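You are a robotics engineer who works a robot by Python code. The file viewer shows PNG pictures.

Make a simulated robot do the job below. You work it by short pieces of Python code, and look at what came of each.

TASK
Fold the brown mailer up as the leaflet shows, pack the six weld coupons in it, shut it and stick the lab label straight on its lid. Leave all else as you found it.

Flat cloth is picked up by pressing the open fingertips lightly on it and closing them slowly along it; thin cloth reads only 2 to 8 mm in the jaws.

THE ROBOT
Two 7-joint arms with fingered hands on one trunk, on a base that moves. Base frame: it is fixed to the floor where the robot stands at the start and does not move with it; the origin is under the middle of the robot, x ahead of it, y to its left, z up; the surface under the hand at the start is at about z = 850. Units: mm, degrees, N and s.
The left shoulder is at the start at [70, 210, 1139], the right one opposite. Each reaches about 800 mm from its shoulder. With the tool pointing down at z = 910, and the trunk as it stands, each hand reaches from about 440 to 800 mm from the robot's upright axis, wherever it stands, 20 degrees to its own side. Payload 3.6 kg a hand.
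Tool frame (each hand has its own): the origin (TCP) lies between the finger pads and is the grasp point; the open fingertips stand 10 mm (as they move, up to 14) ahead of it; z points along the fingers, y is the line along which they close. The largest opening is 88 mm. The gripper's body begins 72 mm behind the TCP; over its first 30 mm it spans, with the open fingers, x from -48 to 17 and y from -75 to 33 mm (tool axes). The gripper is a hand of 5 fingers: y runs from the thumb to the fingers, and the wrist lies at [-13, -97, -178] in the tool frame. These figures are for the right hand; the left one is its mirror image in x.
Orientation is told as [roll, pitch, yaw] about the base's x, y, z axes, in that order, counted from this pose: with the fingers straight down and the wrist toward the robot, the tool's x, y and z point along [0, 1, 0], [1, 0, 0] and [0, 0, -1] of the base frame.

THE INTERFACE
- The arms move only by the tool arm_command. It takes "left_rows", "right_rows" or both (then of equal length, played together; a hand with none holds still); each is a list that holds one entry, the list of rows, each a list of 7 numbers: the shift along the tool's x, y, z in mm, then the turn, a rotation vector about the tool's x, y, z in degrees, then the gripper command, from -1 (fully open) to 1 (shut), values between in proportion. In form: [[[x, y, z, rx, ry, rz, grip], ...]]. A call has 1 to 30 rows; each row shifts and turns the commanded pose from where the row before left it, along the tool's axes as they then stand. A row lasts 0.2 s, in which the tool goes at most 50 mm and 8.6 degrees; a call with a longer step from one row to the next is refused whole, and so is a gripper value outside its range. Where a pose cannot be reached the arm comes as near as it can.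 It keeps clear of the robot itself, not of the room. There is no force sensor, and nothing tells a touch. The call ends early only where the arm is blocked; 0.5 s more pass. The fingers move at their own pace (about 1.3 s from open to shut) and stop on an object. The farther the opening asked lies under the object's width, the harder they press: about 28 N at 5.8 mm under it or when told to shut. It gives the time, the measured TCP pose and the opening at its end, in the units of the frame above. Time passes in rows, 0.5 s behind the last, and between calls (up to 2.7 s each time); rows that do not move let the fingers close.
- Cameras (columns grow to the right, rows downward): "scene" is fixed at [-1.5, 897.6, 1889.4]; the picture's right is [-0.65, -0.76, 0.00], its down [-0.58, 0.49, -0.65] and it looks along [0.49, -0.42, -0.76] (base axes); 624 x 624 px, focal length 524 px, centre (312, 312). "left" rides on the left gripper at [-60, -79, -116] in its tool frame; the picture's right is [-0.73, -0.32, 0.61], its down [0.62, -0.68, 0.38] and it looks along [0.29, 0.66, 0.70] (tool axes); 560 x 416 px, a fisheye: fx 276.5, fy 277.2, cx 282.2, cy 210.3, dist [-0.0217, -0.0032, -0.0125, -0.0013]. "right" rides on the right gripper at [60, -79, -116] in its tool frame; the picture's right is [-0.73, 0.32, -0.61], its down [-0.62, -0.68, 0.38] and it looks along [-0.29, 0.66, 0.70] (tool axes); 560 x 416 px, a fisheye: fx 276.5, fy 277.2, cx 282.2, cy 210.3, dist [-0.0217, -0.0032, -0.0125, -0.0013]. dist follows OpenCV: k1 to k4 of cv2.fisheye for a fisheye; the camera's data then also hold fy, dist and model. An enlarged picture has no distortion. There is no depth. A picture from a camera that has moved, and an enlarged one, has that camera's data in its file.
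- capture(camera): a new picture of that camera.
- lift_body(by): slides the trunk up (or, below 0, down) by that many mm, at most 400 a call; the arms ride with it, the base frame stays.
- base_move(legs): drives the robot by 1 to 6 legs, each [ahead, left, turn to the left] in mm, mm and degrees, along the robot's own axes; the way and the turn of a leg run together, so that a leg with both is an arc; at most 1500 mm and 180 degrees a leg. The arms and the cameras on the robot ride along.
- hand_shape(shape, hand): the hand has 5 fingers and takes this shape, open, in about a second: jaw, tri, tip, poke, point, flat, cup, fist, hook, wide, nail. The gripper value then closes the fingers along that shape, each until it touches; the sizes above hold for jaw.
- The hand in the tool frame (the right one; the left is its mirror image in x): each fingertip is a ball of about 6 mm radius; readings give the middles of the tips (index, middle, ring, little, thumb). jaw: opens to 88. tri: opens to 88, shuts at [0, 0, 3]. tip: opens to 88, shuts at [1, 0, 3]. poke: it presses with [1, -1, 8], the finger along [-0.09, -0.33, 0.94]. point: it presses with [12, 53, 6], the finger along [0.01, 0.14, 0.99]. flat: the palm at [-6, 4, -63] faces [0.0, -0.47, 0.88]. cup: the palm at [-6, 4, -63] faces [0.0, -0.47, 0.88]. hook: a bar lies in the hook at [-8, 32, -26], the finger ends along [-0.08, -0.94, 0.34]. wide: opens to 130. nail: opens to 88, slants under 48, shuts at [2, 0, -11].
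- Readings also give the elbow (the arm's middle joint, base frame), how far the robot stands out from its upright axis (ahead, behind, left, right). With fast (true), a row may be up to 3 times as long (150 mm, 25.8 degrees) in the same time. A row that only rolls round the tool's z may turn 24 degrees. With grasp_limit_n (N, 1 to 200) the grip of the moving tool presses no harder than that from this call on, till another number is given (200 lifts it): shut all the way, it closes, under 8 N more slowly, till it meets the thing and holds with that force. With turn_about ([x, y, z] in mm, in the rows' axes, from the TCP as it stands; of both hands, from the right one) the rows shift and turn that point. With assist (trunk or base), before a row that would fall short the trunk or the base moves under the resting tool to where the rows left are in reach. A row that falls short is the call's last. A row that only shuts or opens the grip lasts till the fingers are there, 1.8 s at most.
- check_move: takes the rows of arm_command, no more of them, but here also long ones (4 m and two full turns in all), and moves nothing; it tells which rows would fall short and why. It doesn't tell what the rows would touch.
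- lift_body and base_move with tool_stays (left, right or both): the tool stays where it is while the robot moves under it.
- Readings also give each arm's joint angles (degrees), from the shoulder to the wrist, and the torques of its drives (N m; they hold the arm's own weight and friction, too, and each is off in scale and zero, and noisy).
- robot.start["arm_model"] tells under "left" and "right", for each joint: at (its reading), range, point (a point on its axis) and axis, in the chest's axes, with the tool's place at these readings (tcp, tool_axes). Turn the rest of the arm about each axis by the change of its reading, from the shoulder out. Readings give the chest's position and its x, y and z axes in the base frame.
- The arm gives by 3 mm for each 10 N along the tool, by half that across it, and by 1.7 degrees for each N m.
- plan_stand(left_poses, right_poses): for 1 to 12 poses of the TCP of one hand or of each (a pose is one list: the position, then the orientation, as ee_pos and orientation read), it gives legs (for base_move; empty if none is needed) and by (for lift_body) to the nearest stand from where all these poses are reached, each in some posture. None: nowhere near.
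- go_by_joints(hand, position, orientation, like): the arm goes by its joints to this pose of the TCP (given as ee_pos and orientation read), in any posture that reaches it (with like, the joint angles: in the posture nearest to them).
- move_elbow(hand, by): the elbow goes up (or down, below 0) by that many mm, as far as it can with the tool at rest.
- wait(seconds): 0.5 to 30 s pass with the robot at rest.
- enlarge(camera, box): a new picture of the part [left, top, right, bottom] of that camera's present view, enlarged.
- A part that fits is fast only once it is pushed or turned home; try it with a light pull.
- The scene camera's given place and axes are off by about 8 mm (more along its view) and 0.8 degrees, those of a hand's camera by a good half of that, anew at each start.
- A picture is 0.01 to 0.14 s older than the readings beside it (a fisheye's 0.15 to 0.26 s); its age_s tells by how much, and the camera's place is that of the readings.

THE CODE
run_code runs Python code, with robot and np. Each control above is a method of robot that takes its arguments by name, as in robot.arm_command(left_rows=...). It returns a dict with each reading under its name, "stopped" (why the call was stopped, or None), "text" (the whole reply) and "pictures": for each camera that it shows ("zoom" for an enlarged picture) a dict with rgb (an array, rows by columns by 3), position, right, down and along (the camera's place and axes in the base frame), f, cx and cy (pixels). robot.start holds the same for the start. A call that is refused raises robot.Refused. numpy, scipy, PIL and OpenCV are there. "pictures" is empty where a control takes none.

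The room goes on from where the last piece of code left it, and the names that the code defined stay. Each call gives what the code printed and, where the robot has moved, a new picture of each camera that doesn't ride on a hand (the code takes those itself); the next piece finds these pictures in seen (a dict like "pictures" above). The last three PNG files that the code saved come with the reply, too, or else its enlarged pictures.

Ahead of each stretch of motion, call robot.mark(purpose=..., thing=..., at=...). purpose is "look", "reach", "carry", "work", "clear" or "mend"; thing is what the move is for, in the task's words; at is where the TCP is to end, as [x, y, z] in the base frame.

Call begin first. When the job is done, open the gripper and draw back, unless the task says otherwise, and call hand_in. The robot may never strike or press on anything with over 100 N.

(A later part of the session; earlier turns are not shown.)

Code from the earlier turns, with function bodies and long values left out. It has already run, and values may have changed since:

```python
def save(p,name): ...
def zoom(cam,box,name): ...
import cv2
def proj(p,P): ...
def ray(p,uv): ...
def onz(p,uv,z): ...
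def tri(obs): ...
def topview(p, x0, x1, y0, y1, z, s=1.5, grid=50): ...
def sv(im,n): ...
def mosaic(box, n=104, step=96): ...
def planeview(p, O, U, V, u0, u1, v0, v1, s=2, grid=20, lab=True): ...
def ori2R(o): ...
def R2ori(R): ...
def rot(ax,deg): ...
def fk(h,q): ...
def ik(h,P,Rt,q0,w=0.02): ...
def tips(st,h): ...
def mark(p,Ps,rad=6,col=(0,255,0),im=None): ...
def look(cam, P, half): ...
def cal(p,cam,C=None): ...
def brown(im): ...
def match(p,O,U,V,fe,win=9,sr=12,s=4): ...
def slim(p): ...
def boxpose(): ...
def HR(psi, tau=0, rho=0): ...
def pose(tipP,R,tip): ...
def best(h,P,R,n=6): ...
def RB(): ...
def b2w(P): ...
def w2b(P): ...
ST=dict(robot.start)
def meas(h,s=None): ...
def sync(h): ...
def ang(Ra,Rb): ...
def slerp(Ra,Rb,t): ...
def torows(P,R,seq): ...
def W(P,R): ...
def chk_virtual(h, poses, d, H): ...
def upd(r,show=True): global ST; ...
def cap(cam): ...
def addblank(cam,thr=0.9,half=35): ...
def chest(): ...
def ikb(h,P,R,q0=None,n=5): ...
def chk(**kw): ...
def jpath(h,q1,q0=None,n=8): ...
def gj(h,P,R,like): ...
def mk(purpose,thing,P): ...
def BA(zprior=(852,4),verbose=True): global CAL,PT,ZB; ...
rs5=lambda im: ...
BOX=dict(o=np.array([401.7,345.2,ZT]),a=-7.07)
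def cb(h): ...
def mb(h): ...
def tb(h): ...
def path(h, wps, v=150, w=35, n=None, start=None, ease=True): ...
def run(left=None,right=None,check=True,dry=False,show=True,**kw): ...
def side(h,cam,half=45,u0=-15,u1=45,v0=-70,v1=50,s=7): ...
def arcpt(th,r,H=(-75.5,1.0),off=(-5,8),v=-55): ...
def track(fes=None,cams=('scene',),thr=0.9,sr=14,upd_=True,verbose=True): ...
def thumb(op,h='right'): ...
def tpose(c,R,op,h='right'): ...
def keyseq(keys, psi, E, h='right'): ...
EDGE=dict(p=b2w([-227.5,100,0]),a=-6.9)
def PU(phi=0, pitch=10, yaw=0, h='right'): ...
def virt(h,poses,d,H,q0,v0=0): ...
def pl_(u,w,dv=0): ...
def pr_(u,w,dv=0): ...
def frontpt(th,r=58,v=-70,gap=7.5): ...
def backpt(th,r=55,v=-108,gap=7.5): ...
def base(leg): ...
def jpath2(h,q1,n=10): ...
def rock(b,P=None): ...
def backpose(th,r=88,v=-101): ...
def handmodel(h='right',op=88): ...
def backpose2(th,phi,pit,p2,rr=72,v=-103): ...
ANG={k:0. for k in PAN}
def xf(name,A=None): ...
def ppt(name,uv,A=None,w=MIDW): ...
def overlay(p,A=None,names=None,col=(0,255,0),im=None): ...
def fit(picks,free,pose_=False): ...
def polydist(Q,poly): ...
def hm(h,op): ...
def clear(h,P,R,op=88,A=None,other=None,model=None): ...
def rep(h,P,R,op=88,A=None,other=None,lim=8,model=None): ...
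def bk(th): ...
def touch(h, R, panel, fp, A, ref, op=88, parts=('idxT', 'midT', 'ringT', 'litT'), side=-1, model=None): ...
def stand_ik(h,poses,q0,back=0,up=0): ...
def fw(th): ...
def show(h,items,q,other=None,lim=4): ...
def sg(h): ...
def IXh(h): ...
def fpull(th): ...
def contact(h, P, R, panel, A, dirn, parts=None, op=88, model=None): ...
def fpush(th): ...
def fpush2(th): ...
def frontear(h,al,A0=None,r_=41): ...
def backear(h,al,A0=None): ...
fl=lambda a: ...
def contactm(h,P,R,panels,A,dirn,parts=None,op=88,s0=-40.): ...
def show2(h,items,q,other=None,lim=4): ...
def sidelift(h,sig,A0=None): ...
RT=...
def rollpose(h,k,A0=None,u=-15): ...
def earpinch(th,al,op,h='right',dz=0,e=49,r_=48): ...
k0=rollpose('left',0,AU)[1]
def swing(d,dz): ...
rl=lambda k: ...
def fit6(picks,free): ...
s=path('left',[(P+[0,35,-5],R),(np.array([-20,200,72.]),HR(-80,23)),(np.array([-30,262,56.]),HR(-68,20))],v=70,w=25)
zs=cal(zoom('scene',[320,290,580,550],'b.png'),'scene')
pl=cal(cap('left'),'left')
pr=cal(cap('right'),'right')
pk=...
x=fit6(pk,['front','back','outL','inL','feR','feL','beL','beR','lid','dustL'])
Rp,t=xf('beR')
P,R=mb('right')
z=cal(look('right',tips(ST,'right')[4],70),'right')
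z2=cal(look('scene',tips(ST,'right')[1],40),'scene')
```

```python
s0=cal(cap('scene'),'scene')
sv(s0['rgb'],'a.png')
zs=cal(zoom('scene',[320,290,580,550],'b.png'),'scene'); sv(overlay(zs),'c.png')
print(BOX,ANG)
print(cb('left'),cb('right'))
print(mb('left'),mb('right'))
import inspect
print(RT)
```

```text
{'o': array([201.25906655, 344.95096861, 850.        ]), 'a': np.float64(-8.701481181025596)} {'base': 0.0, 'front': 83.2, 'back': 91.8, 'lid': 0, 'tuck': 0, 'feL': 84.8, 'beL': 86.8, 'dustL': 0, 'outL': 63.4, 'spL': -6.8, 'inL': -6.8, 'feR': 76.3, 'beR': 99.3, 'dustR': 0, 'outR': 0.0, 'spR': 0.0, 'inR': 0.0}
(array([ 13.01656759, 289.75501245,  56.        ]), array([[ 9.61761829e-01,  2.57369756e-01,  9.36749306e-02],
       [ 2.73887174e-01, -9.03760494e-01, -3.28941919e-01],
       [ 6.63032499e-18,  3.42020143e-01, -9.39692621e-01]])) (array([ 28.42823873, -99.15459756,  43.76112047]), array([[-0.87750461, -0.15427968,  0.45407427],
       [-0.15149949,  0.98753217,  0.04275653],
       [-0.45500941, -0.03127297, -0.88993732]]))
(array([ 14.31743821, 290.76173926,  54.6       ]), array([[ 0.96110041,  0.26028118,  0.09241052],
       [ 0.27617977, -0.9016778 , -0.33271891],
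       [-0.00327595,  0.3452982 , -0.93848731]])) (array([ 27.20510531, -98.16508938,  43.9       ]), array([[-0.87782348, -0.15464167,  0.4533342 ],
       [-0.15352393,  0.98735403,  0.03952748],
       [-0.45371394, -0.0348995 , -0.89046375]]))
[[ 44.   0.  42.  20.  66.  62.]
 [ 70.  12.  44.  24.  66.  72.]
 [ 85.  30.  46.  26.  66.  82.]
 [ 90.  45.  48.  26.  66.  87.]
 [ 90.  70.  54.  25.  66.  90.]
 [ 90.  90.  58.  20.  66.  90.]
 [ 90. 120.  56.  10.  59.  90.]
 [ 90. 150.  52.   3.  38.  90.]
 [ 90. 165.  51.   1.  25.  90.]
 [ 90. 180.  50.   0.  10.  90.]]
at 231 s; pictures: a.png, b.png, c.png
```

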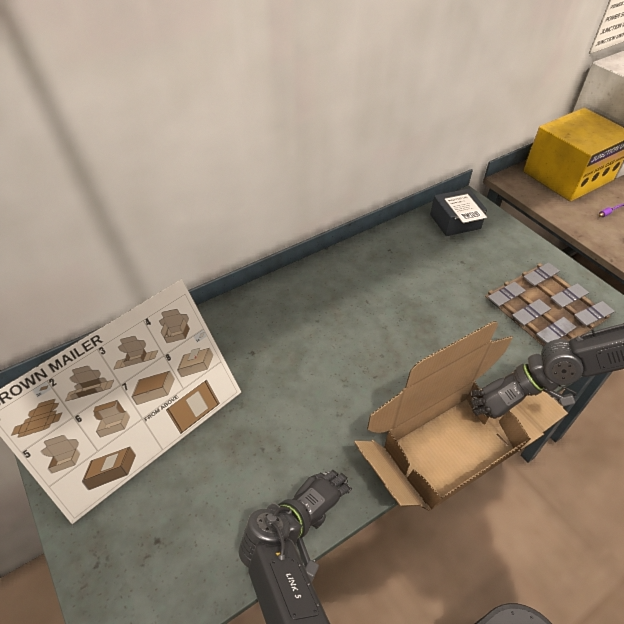

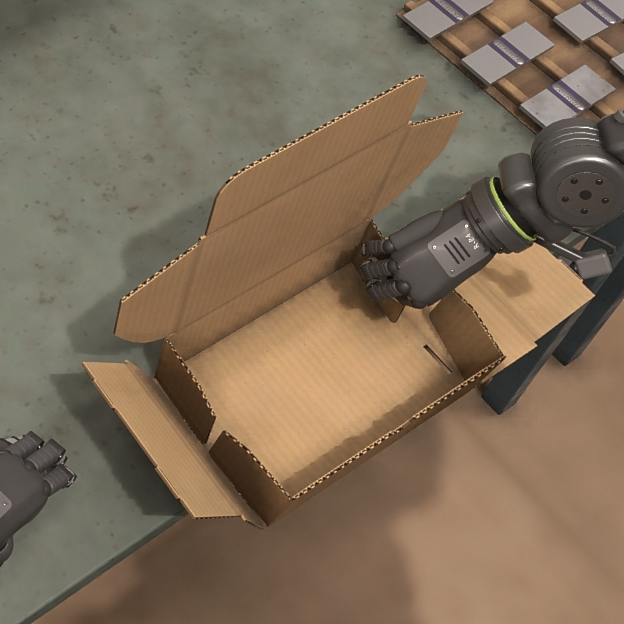

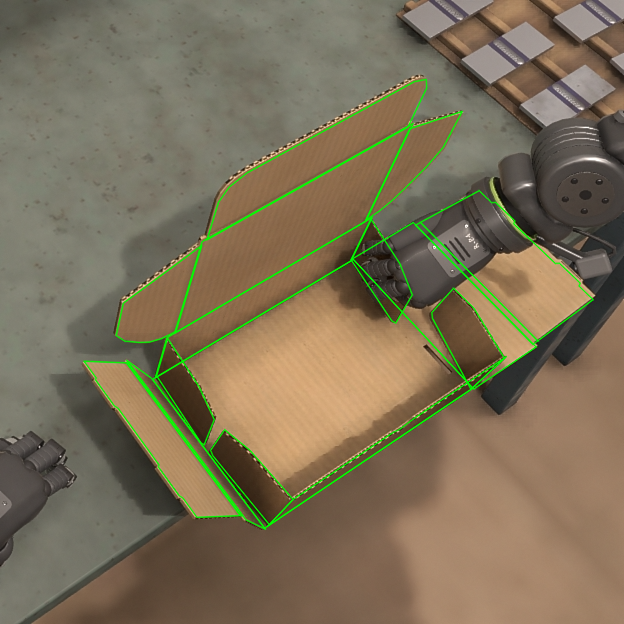

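```python
print(tb('right').round(1))
Rp,t=xf('beR',ANG);p0=ppt('beR',(100,-150))[0];print('dist to ear',((tb('right')-p0)@Rp[:,2]).round(1))
A0=dict(ANG,back=87.3)
for u in (5,15):
    items=[(k,)+rollpose('left',k,A0,u=u) for k in (0.7,1,1.5,2,3,4,5,6,7,8,9)]
    show2('left',items,ST['left_joint angles'])
    print()
print(ST['right_opening'],ST['right_joint torques'] if 'right_joint torques' in ST else [k for k in ST])
```

```text
[[  23.1 -100.1   40.4]
 [  35.5  -96.7   46.7]
 [  47.   -97.2   56.4]
 [  54.   -92.5   70. ]
 [  23.7 -110.9   38.2]]
dist to ear [ 5.7 11.1 12.6 18.3 -4.8]
0.7 [ -3. 220. 101.] [ 41.  57. -67.  88. -49.  38.  96.] (np.float64(0.0), 43) inL:midP+0,midT+0
1 [ -1. 196. 110.] [ 47.  56. -74.  88. -44.  37.  94.] (np.float64(0.0), 44) inL:idxT+0,midT+2,midP+2
1.5 [  2. 173. 116.] [ 50.  52. -76.  86. -44.  41.  92.] (np.float64(0.0), 40) inL:idxT+0,midT+2
2 [  5. 148. 116.] [ 53.  48. -79.  82. -42.  44.  89.] (np.float64(0.0), 37) inL:idxT+0,midT+1
3 [  8. 123. 110.] [ 56.  43. -82.  78. -40.  48.  86.] (np.float64(0.0), 33) inL:midT+0,idxT+0,ringT+3
4 [ 10. 103.  97.] [ 57.  38. -84.  73. -41.  49.  85.] (np.float64(0.0), 32) inL:midT+0,idxT+0,ringT+3
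5 [10. 93. 81.] [ 57.  36. -84.  73. -49.  47.  92.] (np.float64(0.0), 34) beL:thT+1 | outL:thT+1,thM+1 | spL:thT+1,thM+1 | inL:midT+0,idxT+0,ringT+3
6 [10. 95. 58.] [ 58.  33. -86.  74. -63.  46. 103.] (np.float64(0.0), 35) beL:thT+0,thM+0 | outL:thM+0,thT+0 | spL:thM+0 | inL:idxT+0,midT+0,ringT+2
7 [ 10. 104.  41.] [ 59.  32. -89.  73. -71.  46. 110.] (np.float64(0.0), 35) beL:thT+1,thM+1 | outL:thT+1,thM+1,thB+3 | spL:thM+2,thB+3 | inL:idxT+0,midT+0,ringT+2
8 [ 10. 110.  36.] [ 59.  32. -89.  73. -73.  47. 112.] (np.float64(0.0), 34) beL:thT+1,thM+3 | outL:thT+1,thM+2 | inL:idxT+0,midT+0,ringT+1
9 [ 10. 115.  32.] [ 59.  32. -89.  72. -74.  47. 112.] (np.float64(0.0), 34) beL:thT-1,thM+3 | outL:thT-1,thM+3 | inL:idxT+0,midT+0,ringT+0,litT+2

0.7 [  7. 220. 101.] [ 44.  56. -69.  86. -47.  39.  95.] (np.float64(0.0), 42) inL:midP+0,midT+0
1 [  9. 196. 110.] [ 49.  55. -75.  86. -44.  39.  93.] (np.float64(0.0), 42) inL:idxT+0,midT+2,midP+2
1.5 [ 12. 173. 116.] [ 52.  51. -77.  83. -43.  42.  91.] (np.float64(0.0), 39) inL:idxT+0,midT+2
2 [ 15. 148. 116.] [ 54.  46. -80.  80. -40.  46.  88.] (np.float64(0.0), 35) inL:idxT+0,midT+1
3 [ 18. 123. 110.] [ 57.  41. -83.  74. -39.  49.  85.] (np.float64(0.0), 32) inL:midT+0,idxT+0,ringT+3
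4 [ 20. 103.  97.] [ 58.  36. -85.  70. -39.  50.  84.] (np.float64(0.0), 31) inL:midT+0,idxT+0,ringT+3
5 [20. 93. 81.] [ 58.  34. -85.  70. -47.  48.  90.] (np.float64(0.0), 33) beL:thT+2 | outL:thT+1,thM+1 | spL:thT+1,thM+1 | inL:midT+0,idxT+0,ringT+3
6 [20. 95. 58.] [ 59.  32. -87.  70. -61.  47. 101.] (np.float64(0.0), 34) beL:thT+0,thM+0 | outL:thM+0,thT+0 | spL:thM+0 | inL:idxT+0,midT+0,ringT+2
7 [ 20. 104.  41.] [ 60.  30. -89.  70. -69.  47. 108.] (np.float64(0.0), 34) beL:thT+2,thM+2 | outL:thT+1,thM+1,thB+3 | spL:thM+2,thB+3 | inL:idxT+0,midT+0,ringT+2
8 [ 20. 110.  36.] [ 60.  30. -89.  69. -71.  48. 109.] (np.float64(0.0), 33) beL:thT+2,thM+3 | outL:thT+1,thM+2 | inL:idxT+0,midT+0,ringT+1
9 [ 20. 115.  32.] [ 60.  30. -90.  69. -72.  48. 110.] (np.float64(0.0), 33) beL:thT+0,thM+4 | outL:thT-1,thM+3 | inL:idxT+0,midT+0,ringT+0,litT+2

0.2 [9.6, 2.32, 4.86, 1.69, 0.09, 0.26, 0.12]
at 231 s; pictures: none, as the robot has not moved
```

```python
Pr,Rr=cb('right');Q=rot([0,1,0],4.5);c=np.array([77,0,1.4])
Pr2=c+Q@(Pr-c);Rr2=Q@Rr
A_,(P,R,g)=rollpose('left',0.7,A0,u=5);P=P+[0,10,-2]
mk('reach','left side wall of the mailer',P)
L=path('left',[(P,R,g)],v=110)
ok=run(left=L,right=path('right',[(Pr2,Rr2)],n=len(L)))
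zs=cal(zoom('scene',[320,290,580,550],'b.png'),'scene'); sv(overlay(zs,A0),'c.png')
pl=cal(cap('left'),'left');sv(overlay(pl,A0),'a.png')
```

```text
left box [ -4.  229.4 100. ] ori [  0.1 -22.7 -77.9] open 63.7 q [ 32.  55. -54.  88. -57.  44.  99.] dev [-0.7 -0.2  1.4] 0.2
right box [ 29.2 -98.9  47.4] ori [-22.4   1.1  90.3] open 0.2 q [  65.   45. -101.   88.  102.  -25.  -79.] dev [-2.7  0.3 -0. ] 0.2
at 232 s; pictures: scene, b.png, c.png, a.png
```

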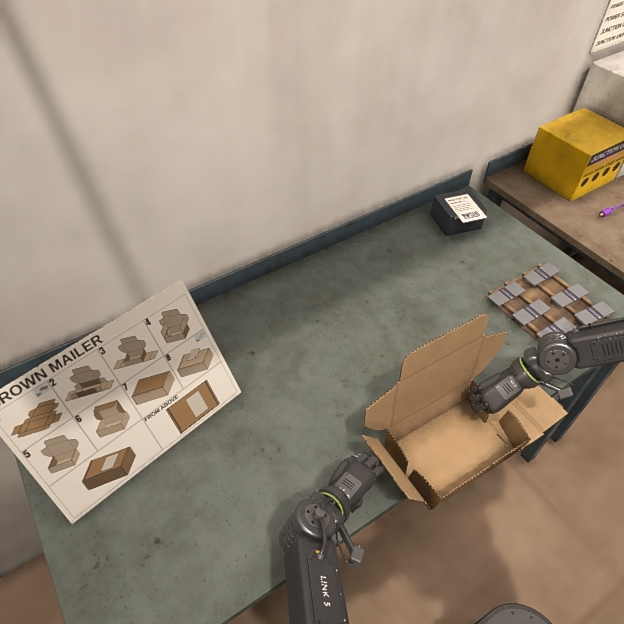

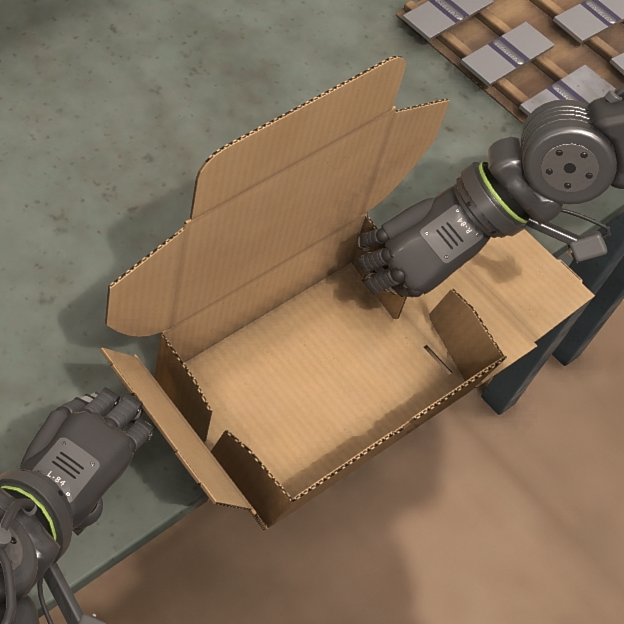

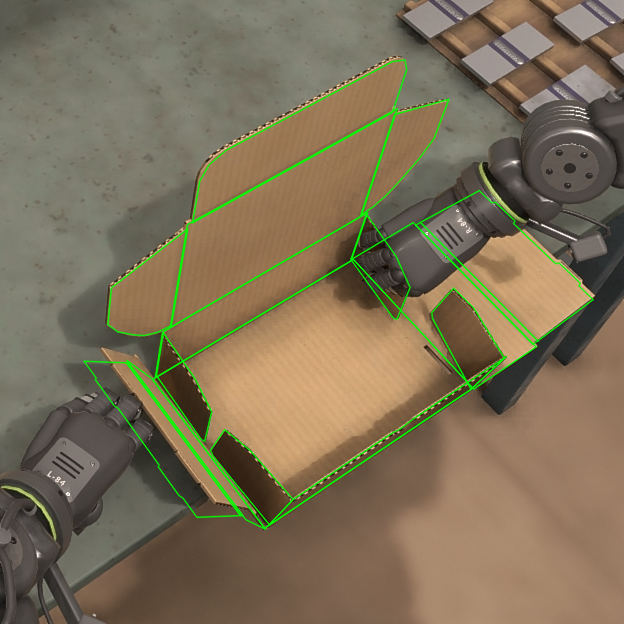

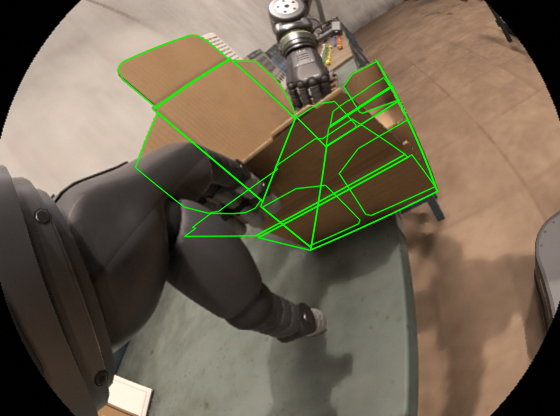

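```python
ANG['back']=87.3
wps=[rollpose('left',k,A0,u=5)[1] for k in (1,1.5,2,2.5,3)]
mk('work','left side wall of the mailer',wps[-1][0])
ok=run(left=path('left',wps,v=70))
A_=rollpose('left',3,A0,u=5)[0]
zs=cal(zoom('scene',[320,290,580,550],'b.png'),'scene'); sv(overlay(zs,A_),'c.png')
pl=cal(cap('left'),'left');sv(overlay(pl,A_),'a.png')
```

```text
left box [  8.2 123.2 111.1] ori [  0.1 -26.  -95.7] open 65.4 q [ 42.  40. -59.  79. -60.  56.  96.] dev [ 0.1 -0.1  0.7] 0.1
right box [ 29.2 -99.2  47.4] ori [-22.4   1.1  90.3] open 0.2 q [  65.   45. -101.   88.  102.  -25.  -79.] dev [-2.7 -0.  -0. ] 0.2
at 235 s; pictures: scene, b.png, c.png, a.png
```

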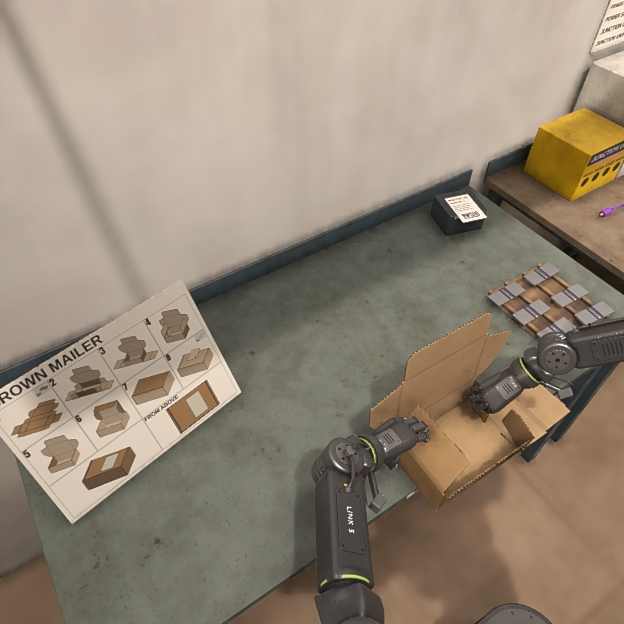

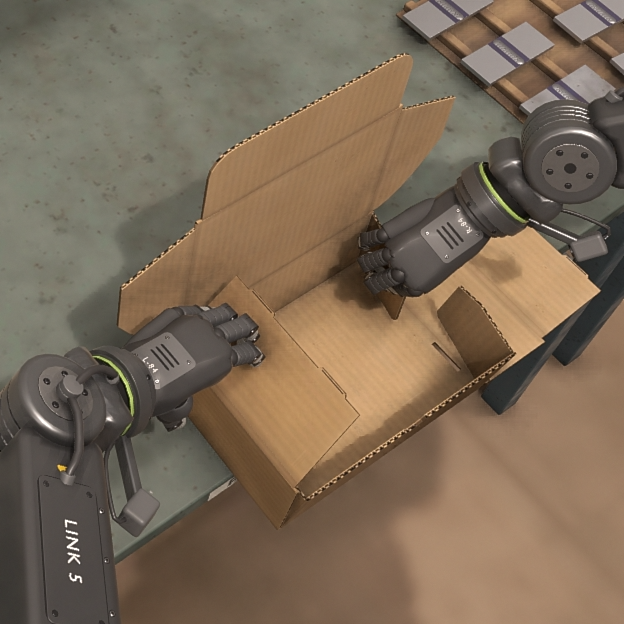

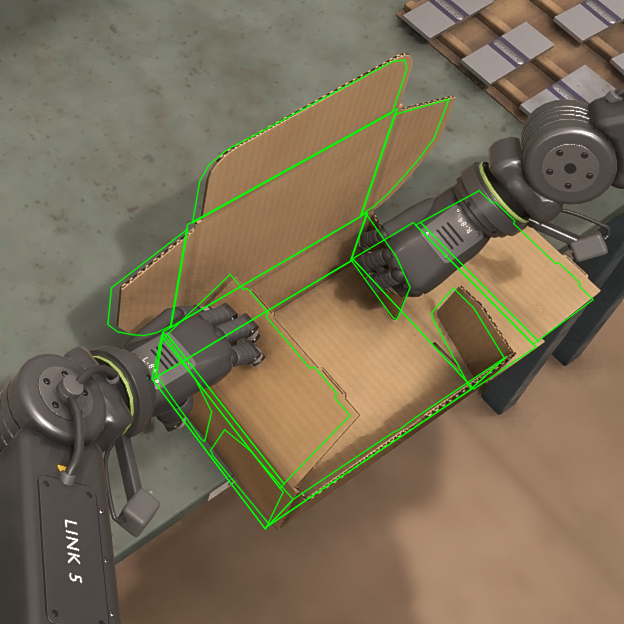

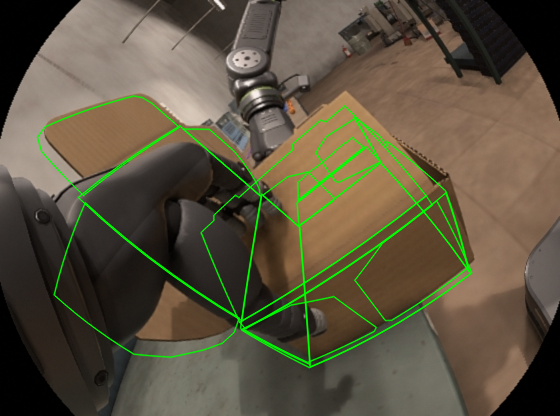

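```python
ANG.update(outL=90,spL=22,inL=22)
picks=[(zs,'dustR',(274,-176),(455,97)),(zs,'dustL',(274,176),(120,287)),(zs,'inR',(-71.5,-279.5),(599,290)),(zs,'front',(-155,-115.5),(514,353)),(zs,'front',(-155,115.5),(305,500)),(zs,'outL',(-78,118.5),(281,529)),(zs,'inL',(-71.5,279.5),(359,414)),(zs,'inL',(71.5,279.5),(236,277)),(zs,'inL',(-74.5,203),(297,490)),
(pl,'inL',(-71.5,279.5),(346,91)),(pl,'outL',(-78,118.5),(474,260))]
x=fit6(picks,['back','front','outL','inL'])
fit(picks,['back','front','outL','spL','inL'],True)
sv(overlay(zs),'c.png');sv(overlay(pl),'a.png')
z2=cal(zoom('left',[180,60,500,380],'b.png'),'left')
print(BOX, cb('left')[0],cb('right')[0])
```

```text
t [-4.2 -5.8  4.2] rpy [-0.2 -0.5  1.1] {'back': np.float64(86.7), 'front': np.float64(84.2), 'outL': np.float64(89.1), 'inL': np.float64(21.0)} res [-0.9 -2.6  0.9  2.7  0.2  2.7  1.  -1.2  0.7 -0.3 -2.5  1.   0.4  3.4
 -0.3 -0.6 -0.6 -2.9 -0.2  0.4 -0.7 -0.4]
{'back': 86.6, 'front': 84.2, 'outL': 90.2, 'spL': 1.6, 'inL': 37.7} dpose [-5.43 -7.2   1.19] res [-2.1 -1.6  1.9  2.2 -0.3  4.   0.9 -1.2  1.8 -1.  -1.   1.1 -0.1  2.7
 -0.9 -0.3  0.3 -3.5 -0.3  2.1 -1.  -0.3]
{'o': array([195.82543456, 337.74788517, 850.        ]), 'a': np.float64(-7.5154819353588636)} [ 15.12915555 130.97231279 110.43915349] [ 34.28727106 -91.94176572  47.44143174]
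at 235 s; pictures: c.png, a.png, b.png
```

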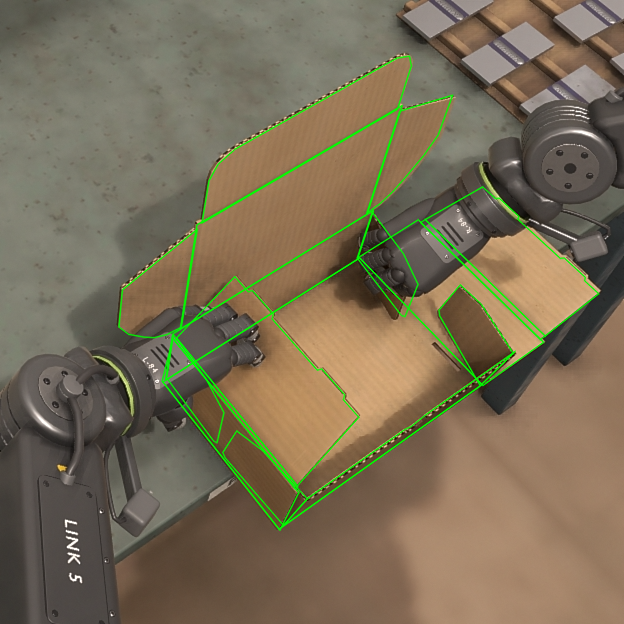

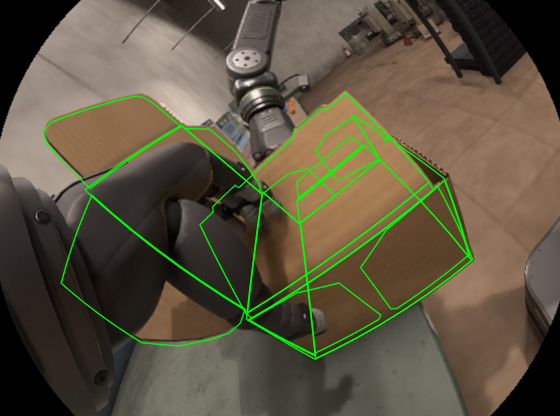

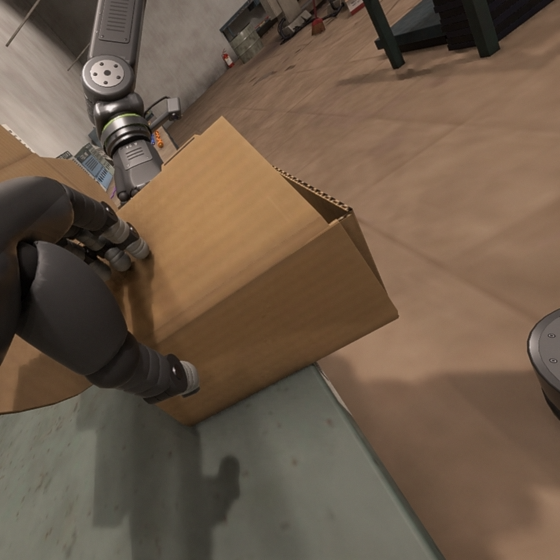

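```python
A0=dict(ANG)
wps=[rollpose('left',k,A0,u=10)[1] for k in (3.5,4,4.5,5,5.5,6)]
mk('work','left inner panel of the mailer',wps[-1][0])
ok=run(left=path('left',wps,v=60,w=25))
A_=rollpose('left',6,A0,u=10)[0]
zs=cal(zoom('scene',[320,290,580,550],'b.png'),'scene'); sv(overlay(zs,A_),'c.png')
pl=cal(zoom('left',[180,60,500,380],'a.png'),'left');sv(np.hstack([pl['rgb'],overlay(pl,A_)]),'a.png')
```

```text
left box [15.8 94.8 58.9] ori [  0.  -10.1 -97.2] open 60.8 q [ 49.  32. -72.  76. -77.  51. 110.] dev [ 0.8 -0.5  1. ] 0.3
right box [ 32.5 -92.4  46.6] ori [-22.4   1.1  90.3] open 0.2 q [  65.   45. -101.   88.  102.  -25.  -79.] dev [-1.7 -0.4 -0.8] 0.2
at 237 s; pictures: scene, b.png, c.png, a.png
```

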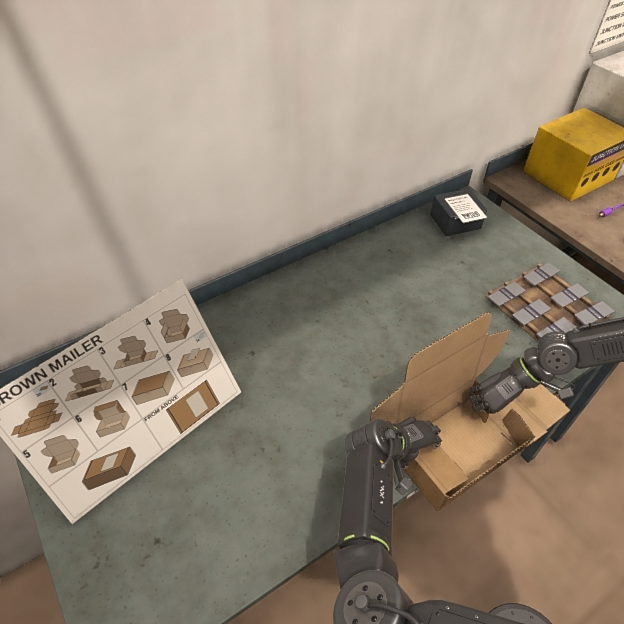

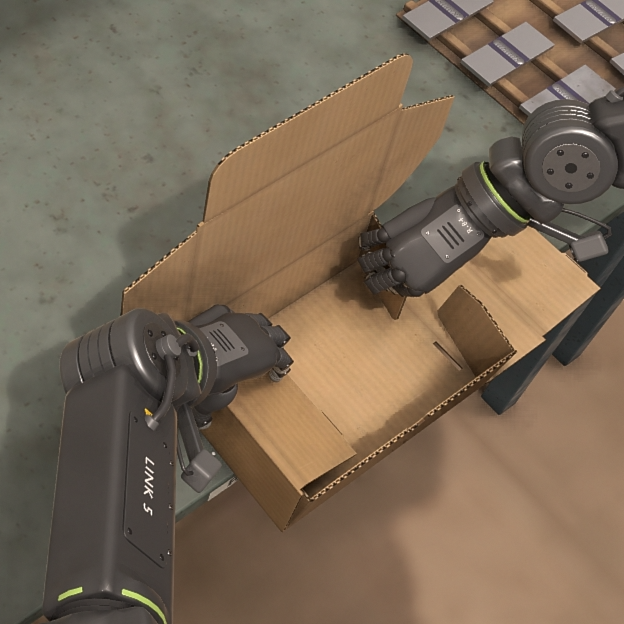

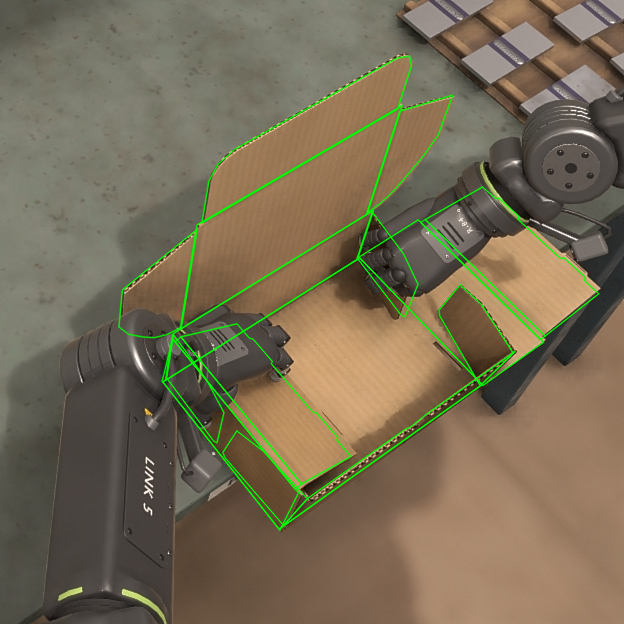

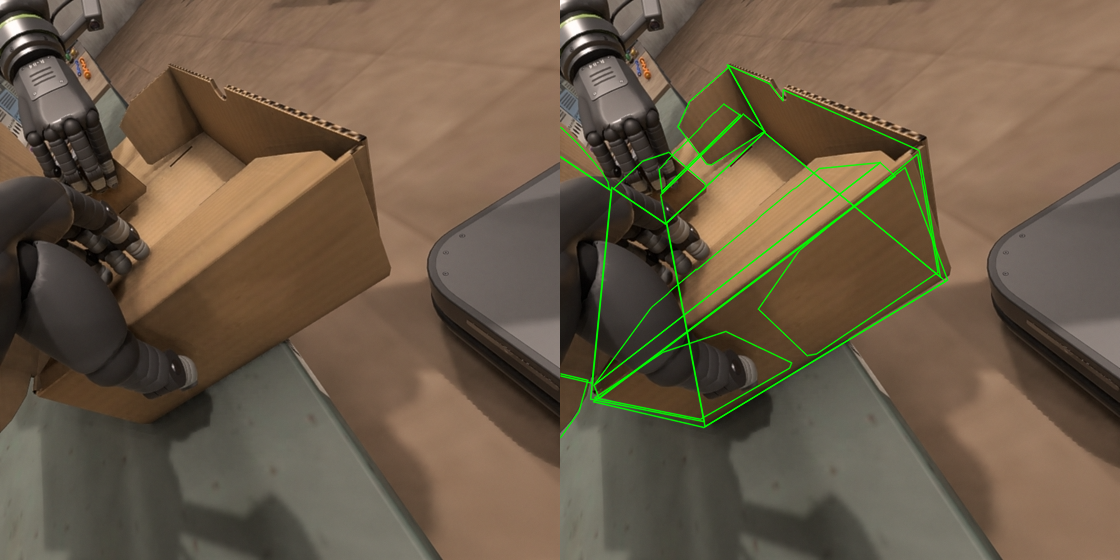

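```python
BOX['o']=b2w([-0.5,-2.0,0])
wps=[rollpose('left',k,A0,u=uu)[1] for k,uu in ((6.5,9),(7,7),(7.5,5),(8,3),(9,2))]
mk('work','left inner panel of the mailer',wps[-1][0])
L=path('left',wps,v=35,w=20)
ok=run(left=L)
A_=rollpose('left',9,A0,u=10)[0];A_['spL']=90;A_['inL']=90
zs=cal(zoom('scene',[320,290,580,550],'b.png'),'scene'); sv(overlay(zs,A_),'c.png')
pl=cal(zoom('left',[180,60,500,380],'a.png'),'left')
pr=cal(look('right',b2w([0,110,20]),70),'right')
sv(np.hstack([pl['rgb'],cv2.resize(pr['rgb'],(560,560))]),'a.png');print(tb('left').round(1))
```

```text
left box [  7.2 115.   33.3] ori [ -0.1  -0.1 -97.1] open 28.7 q [ 52.  32. -78.  77. -86.  50. 119.] dev [ 0.2 -0.2  1. ] 0.4
right box [ 33.  -90.   46.9] ori [-22.4   1.   90.3] open 0.2 q [  65.   45. -101.   88.  102.  -25.  -79.] dev [-1.8 -0.  -0.5] 0.3
[[  2.2  94.5  30. ]
 [ 16.7  94.2  30. ]
 [ 31.   91.3  32.9]
 [ 44.   96.8  43.6]
 [  6.4 131.6  31.9]]
at 239 s; pictures: scene, b.png, c.png, a.png
```

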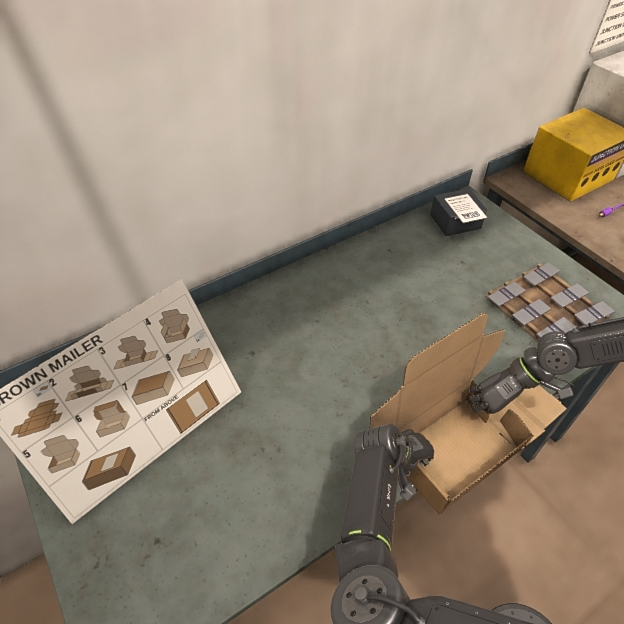

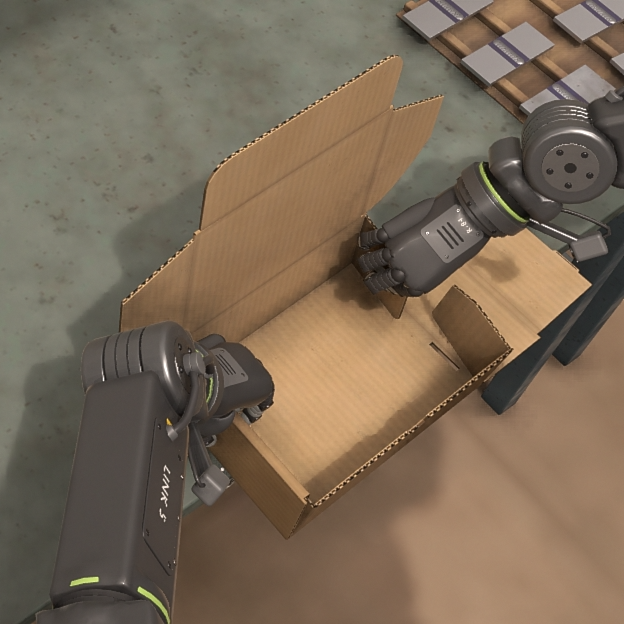

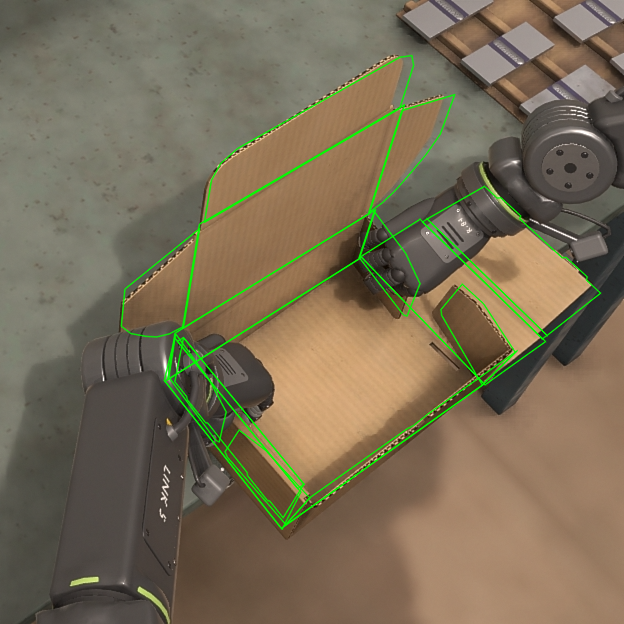

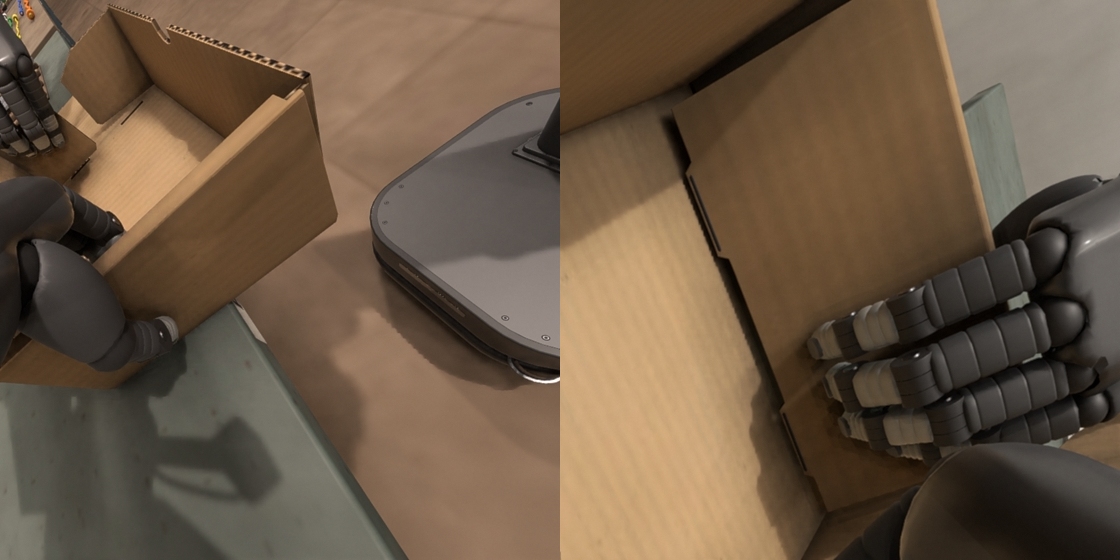

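```python
P,R=cb('left')
ok=run(left=[(P,R,1.0)]*2,grasp_limit_n=200)
pr=cal(look('right',b2w([0,110,20]),70),'right')
pl=cal(zoom('left',[180,60,500,380],'a.png'),'left')
sv(np.hstack([pl['rgb'],cv2.resize(pr['rgb'],(560,560))]),'a.png');print(tb('left').round(1))
zs=cal(zoom('scene',[320,290,580,550],'b.png'),'scene')
```

```text
left box [  7.3 115.3  33.5] ori [  0.   -0.2 -97.1] open 18.6 q [ 52.  32. -78.  77. -86.  50. 119.] dev [0.3 0.1 1.2] 0.5
right box [ 33.2 -90.   46.8] ori [-22.4   1.1  90.3] open 0.2 q [  65.   45. -101.   88.  102.  -25.  -79.] dev [-1.6 -0.  -0.6] 0.2
[[  1.5  99.3  30.8]
 [ 16.8  99.6  31.3]
 [ 30.1  99.8  34.5]
 [ 44.3 103.1  44.2]
 [  5.7 128.   31.4]]
at 241 s; pictures: scene, a.png, b.png
```

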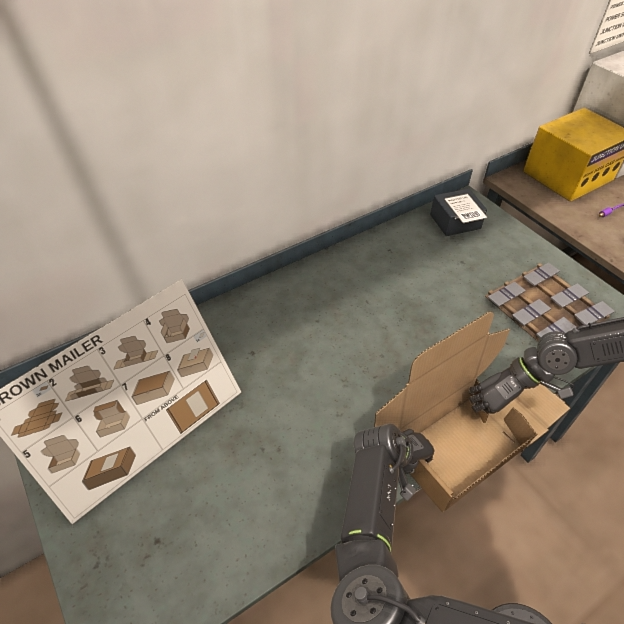

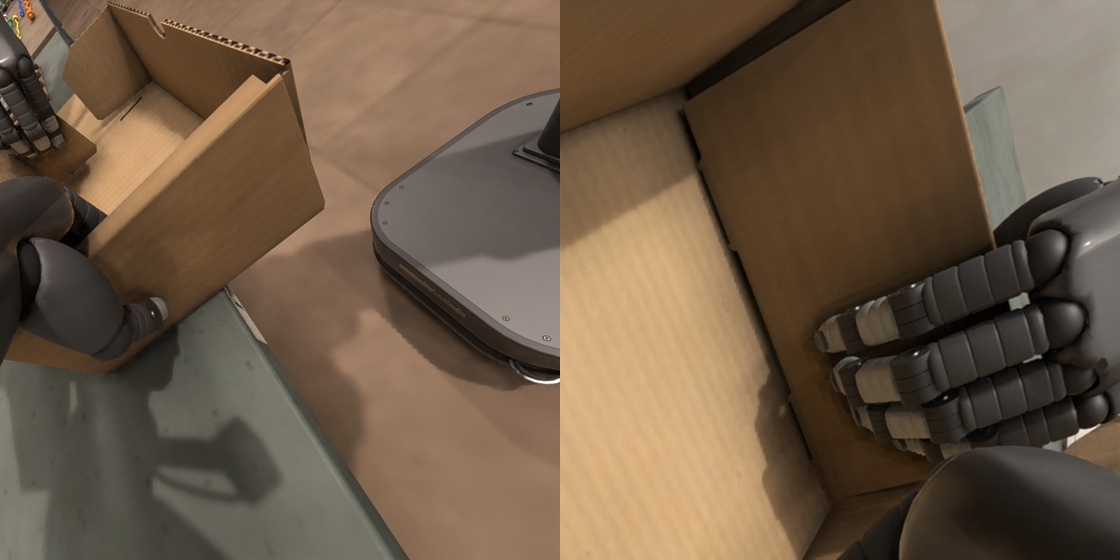

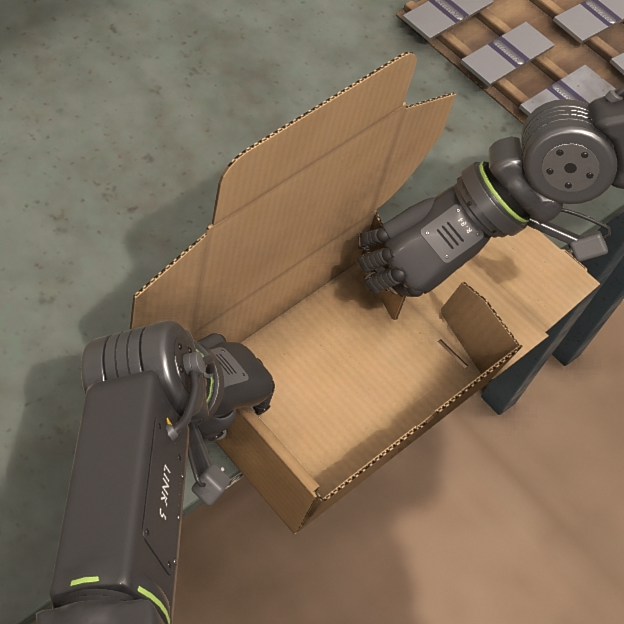

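```python
ANG.update(outL=90,spL=90,inL=90)
picks=[(zs,'dustR',(274,-176),(455,94)),(zs,'dustL',(274,176),(133,294)),(zs,'inR',(-71.5,-279.5),(599,284)),(zs,'front',(-155,-115.5),(521,346)),(zs,'front',(-155,115.5),(325,500)),(zs,'outL',(-78,118.5),(296,533)),
(pl,'outL',(-78,118.5),(324,208)),(pl,'outL',(-78,196.5),(283,74)),(pl,'front',(-155,-115.5),(110,3))]
x=fit6(picks,['back','front','outL'])
fit(picks,['back','front'],True)
sv(overlay(zs),'c.png')
p1=cal(look('right',b2w([-40,112,0]),22),'right');p2=cal(look('right',b2w([40,112,0]),22),'right')
sv(np.hstack([p1['rgb'],p2['rgb']]),'a.png')
sv(np.hstack([overlay(pl),cv2.resize(overlay(pr,names=['base','inL','front','back']),(560,560))]),'b.png')
print(tb('left').round(1),BOX)
```

```text
t [-5.5 -1.2  4.8] rpy [ 0.9 -0.4  2.3] {'back': np.float64(86.1), 'front': np.float64(85.3), 'outL': np.float64(88.5)} res [-0.5 -2.7  2.8  0.5 -0.6  3.1  1.6  0.1  0.1  0.5  0.   1.1  0.4  0.9
 -0.5  1.4 -6.1 -0.2]
{'back': 85.7, 'front': 85.2} dpose [-6.96 -3.79  2.2 ] res [-2.1 -2.1  1.1  3.4  3.2  2.2  2.9  0.8  0.6  2.2  2.   2.3 -0.3  1.6
 -1.3  6.  -3.9  1.8]
[[ 11.9 103.6  30.8]
 [ 27.2 103.3  31.3]
 [ 40.5 103.   34.5]
 [ 54.8 105.8  44.2]
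 [ 17.2 132.1  31.4]] {'o': array([188.11203932, 332.03958604, 850.        ]), 'a': np.float64(-5.320403774943491)}
at 241 s; pictures: c.png, a.png, b.png
```

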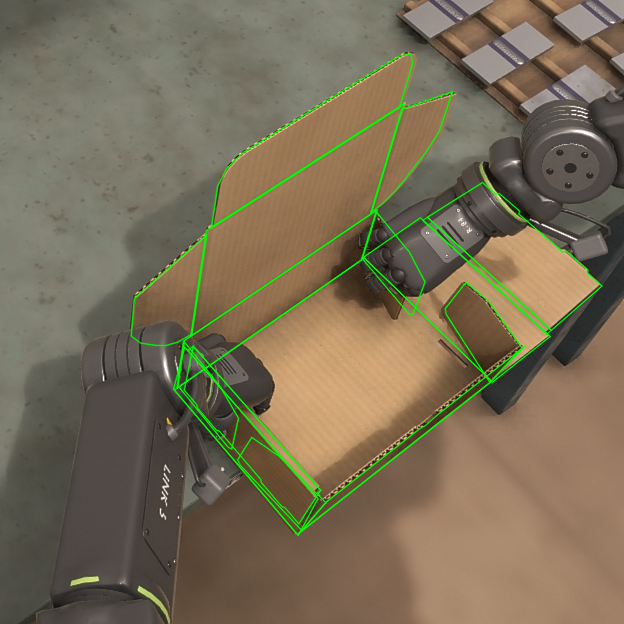

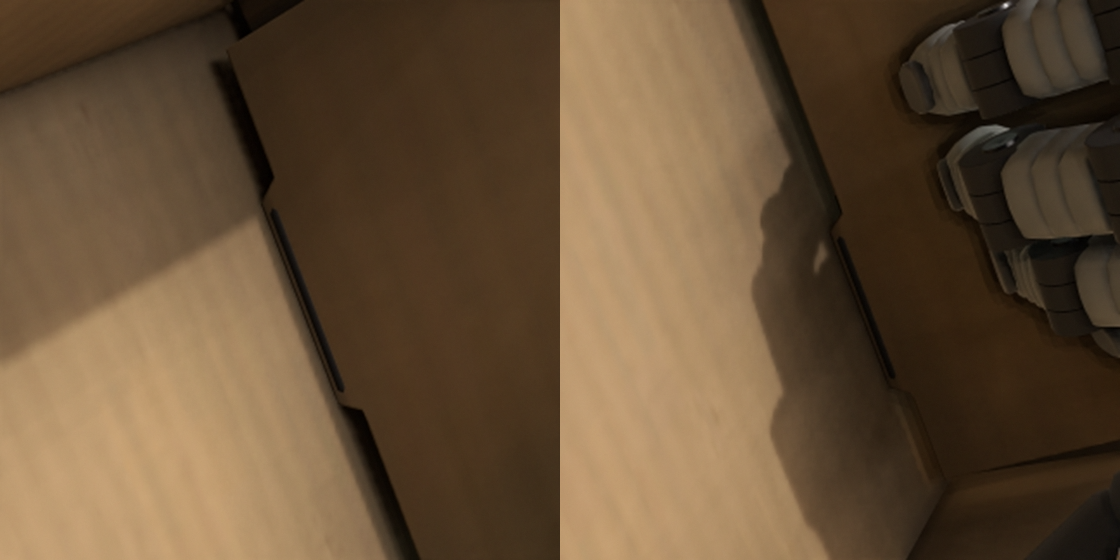

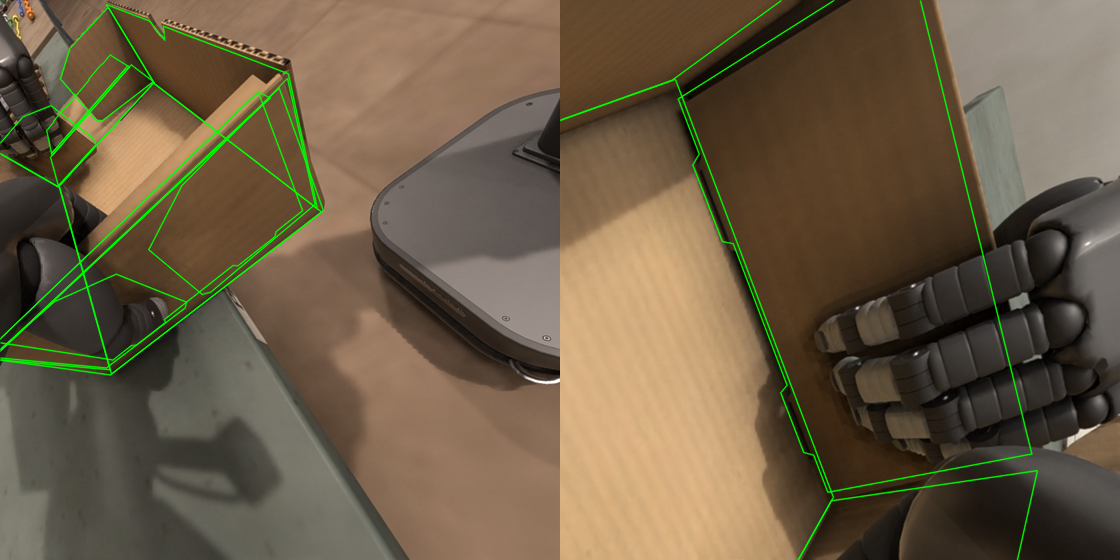

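```python
p1=cal(look('left',b2w([-70,115,78]),25),'left');p2=cal(look('left',b2w([15,122,35]),45),'left')
sv(np.hstack([p1['rgb'],p2['rgb']]),'a.png')
p3=cal(look('scene',b2w([-60,112,50]),30),'scene');sv(np.hstack([p3['rgb'],overlay(p3)]),'b.png')
p4=cal(look('right',b2w([-10,112,45]),75),'right');p5=cal(look('right',b2w([-70,112,70]),25),'right');sv(np.hstack([p4['rgb'],p5['rgb']]),'c.png')
print(w2b(p4['position']),w2b(p1['position']));print(ST['text'][:1500])
```

```text
[ -56.79813863 -181.13831301  136.97500641] [-39.18912711 198.98944577 148.16997962]
t: 240.2
left_ee_pos: [217.4, 449.2, 883.5]
left_orientation: [0.0, -0.2, -97.1]
left_opening: 18.6
left_shape: jaw
left_fingertips: [[-5.9, 16.0, 2.8], [9.4, 15.8, 2.3], [22.7, 15.7, -0.9], [36.9, 12.5, -10.7], [-1.5, -12.7, 2.1]]
left_joint angles: [51.6, 32.5, -78.1, 77.2, -86.2, 50.5, 118.9]
left_joint torques: [12.21, 0.06, 5.2, 3.32, 0.57, -0.39, 0.12]
left_elbow: [49.6, 749.4, 1155.1]
right_ee_pos: [216.2, 242.3, 896.8]
right_orientation: [-22.4, 1.1, 90.3]
right_opening: 0.2
right_shape: jaw
right_fingertips: [[4.9, -2.1, 2.0], [-8.8, 0.1, 1.3], [-23.2, -2.5, -2.1], [-36.2, 0.5, -10.9], [7.6, -11.0, 2.8]]
right_joint angles: [64.9, 44.9, -100.9, 88.4, 102.2, -25.3, -79.0]
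right_joint torques: [9.5, 1.99, 5.12, 1.46, 0.26, 0.29, 0.16]
right_elbow: [-46.1, -4.1, 1220.1]
left joints allow a turn about the tool's z of: [60.0, -30.0]
trunk travel left (down, up): [-859.0, 81.0]
robot x, y, heading: [-280.2, 435.7, -6.9]
stands out: [556.0, 267.0, 423.0, 478.0]
chest position: [-274.3, 433.9, 1321.9]
chest axes: [[0.9928, -0.1195, -0.0028], [0.1195, 0.9928, 0.0], [0.0028, -0.0003, 1.0]]
at 241 s; pictures: a.png, b.png, c.png
```

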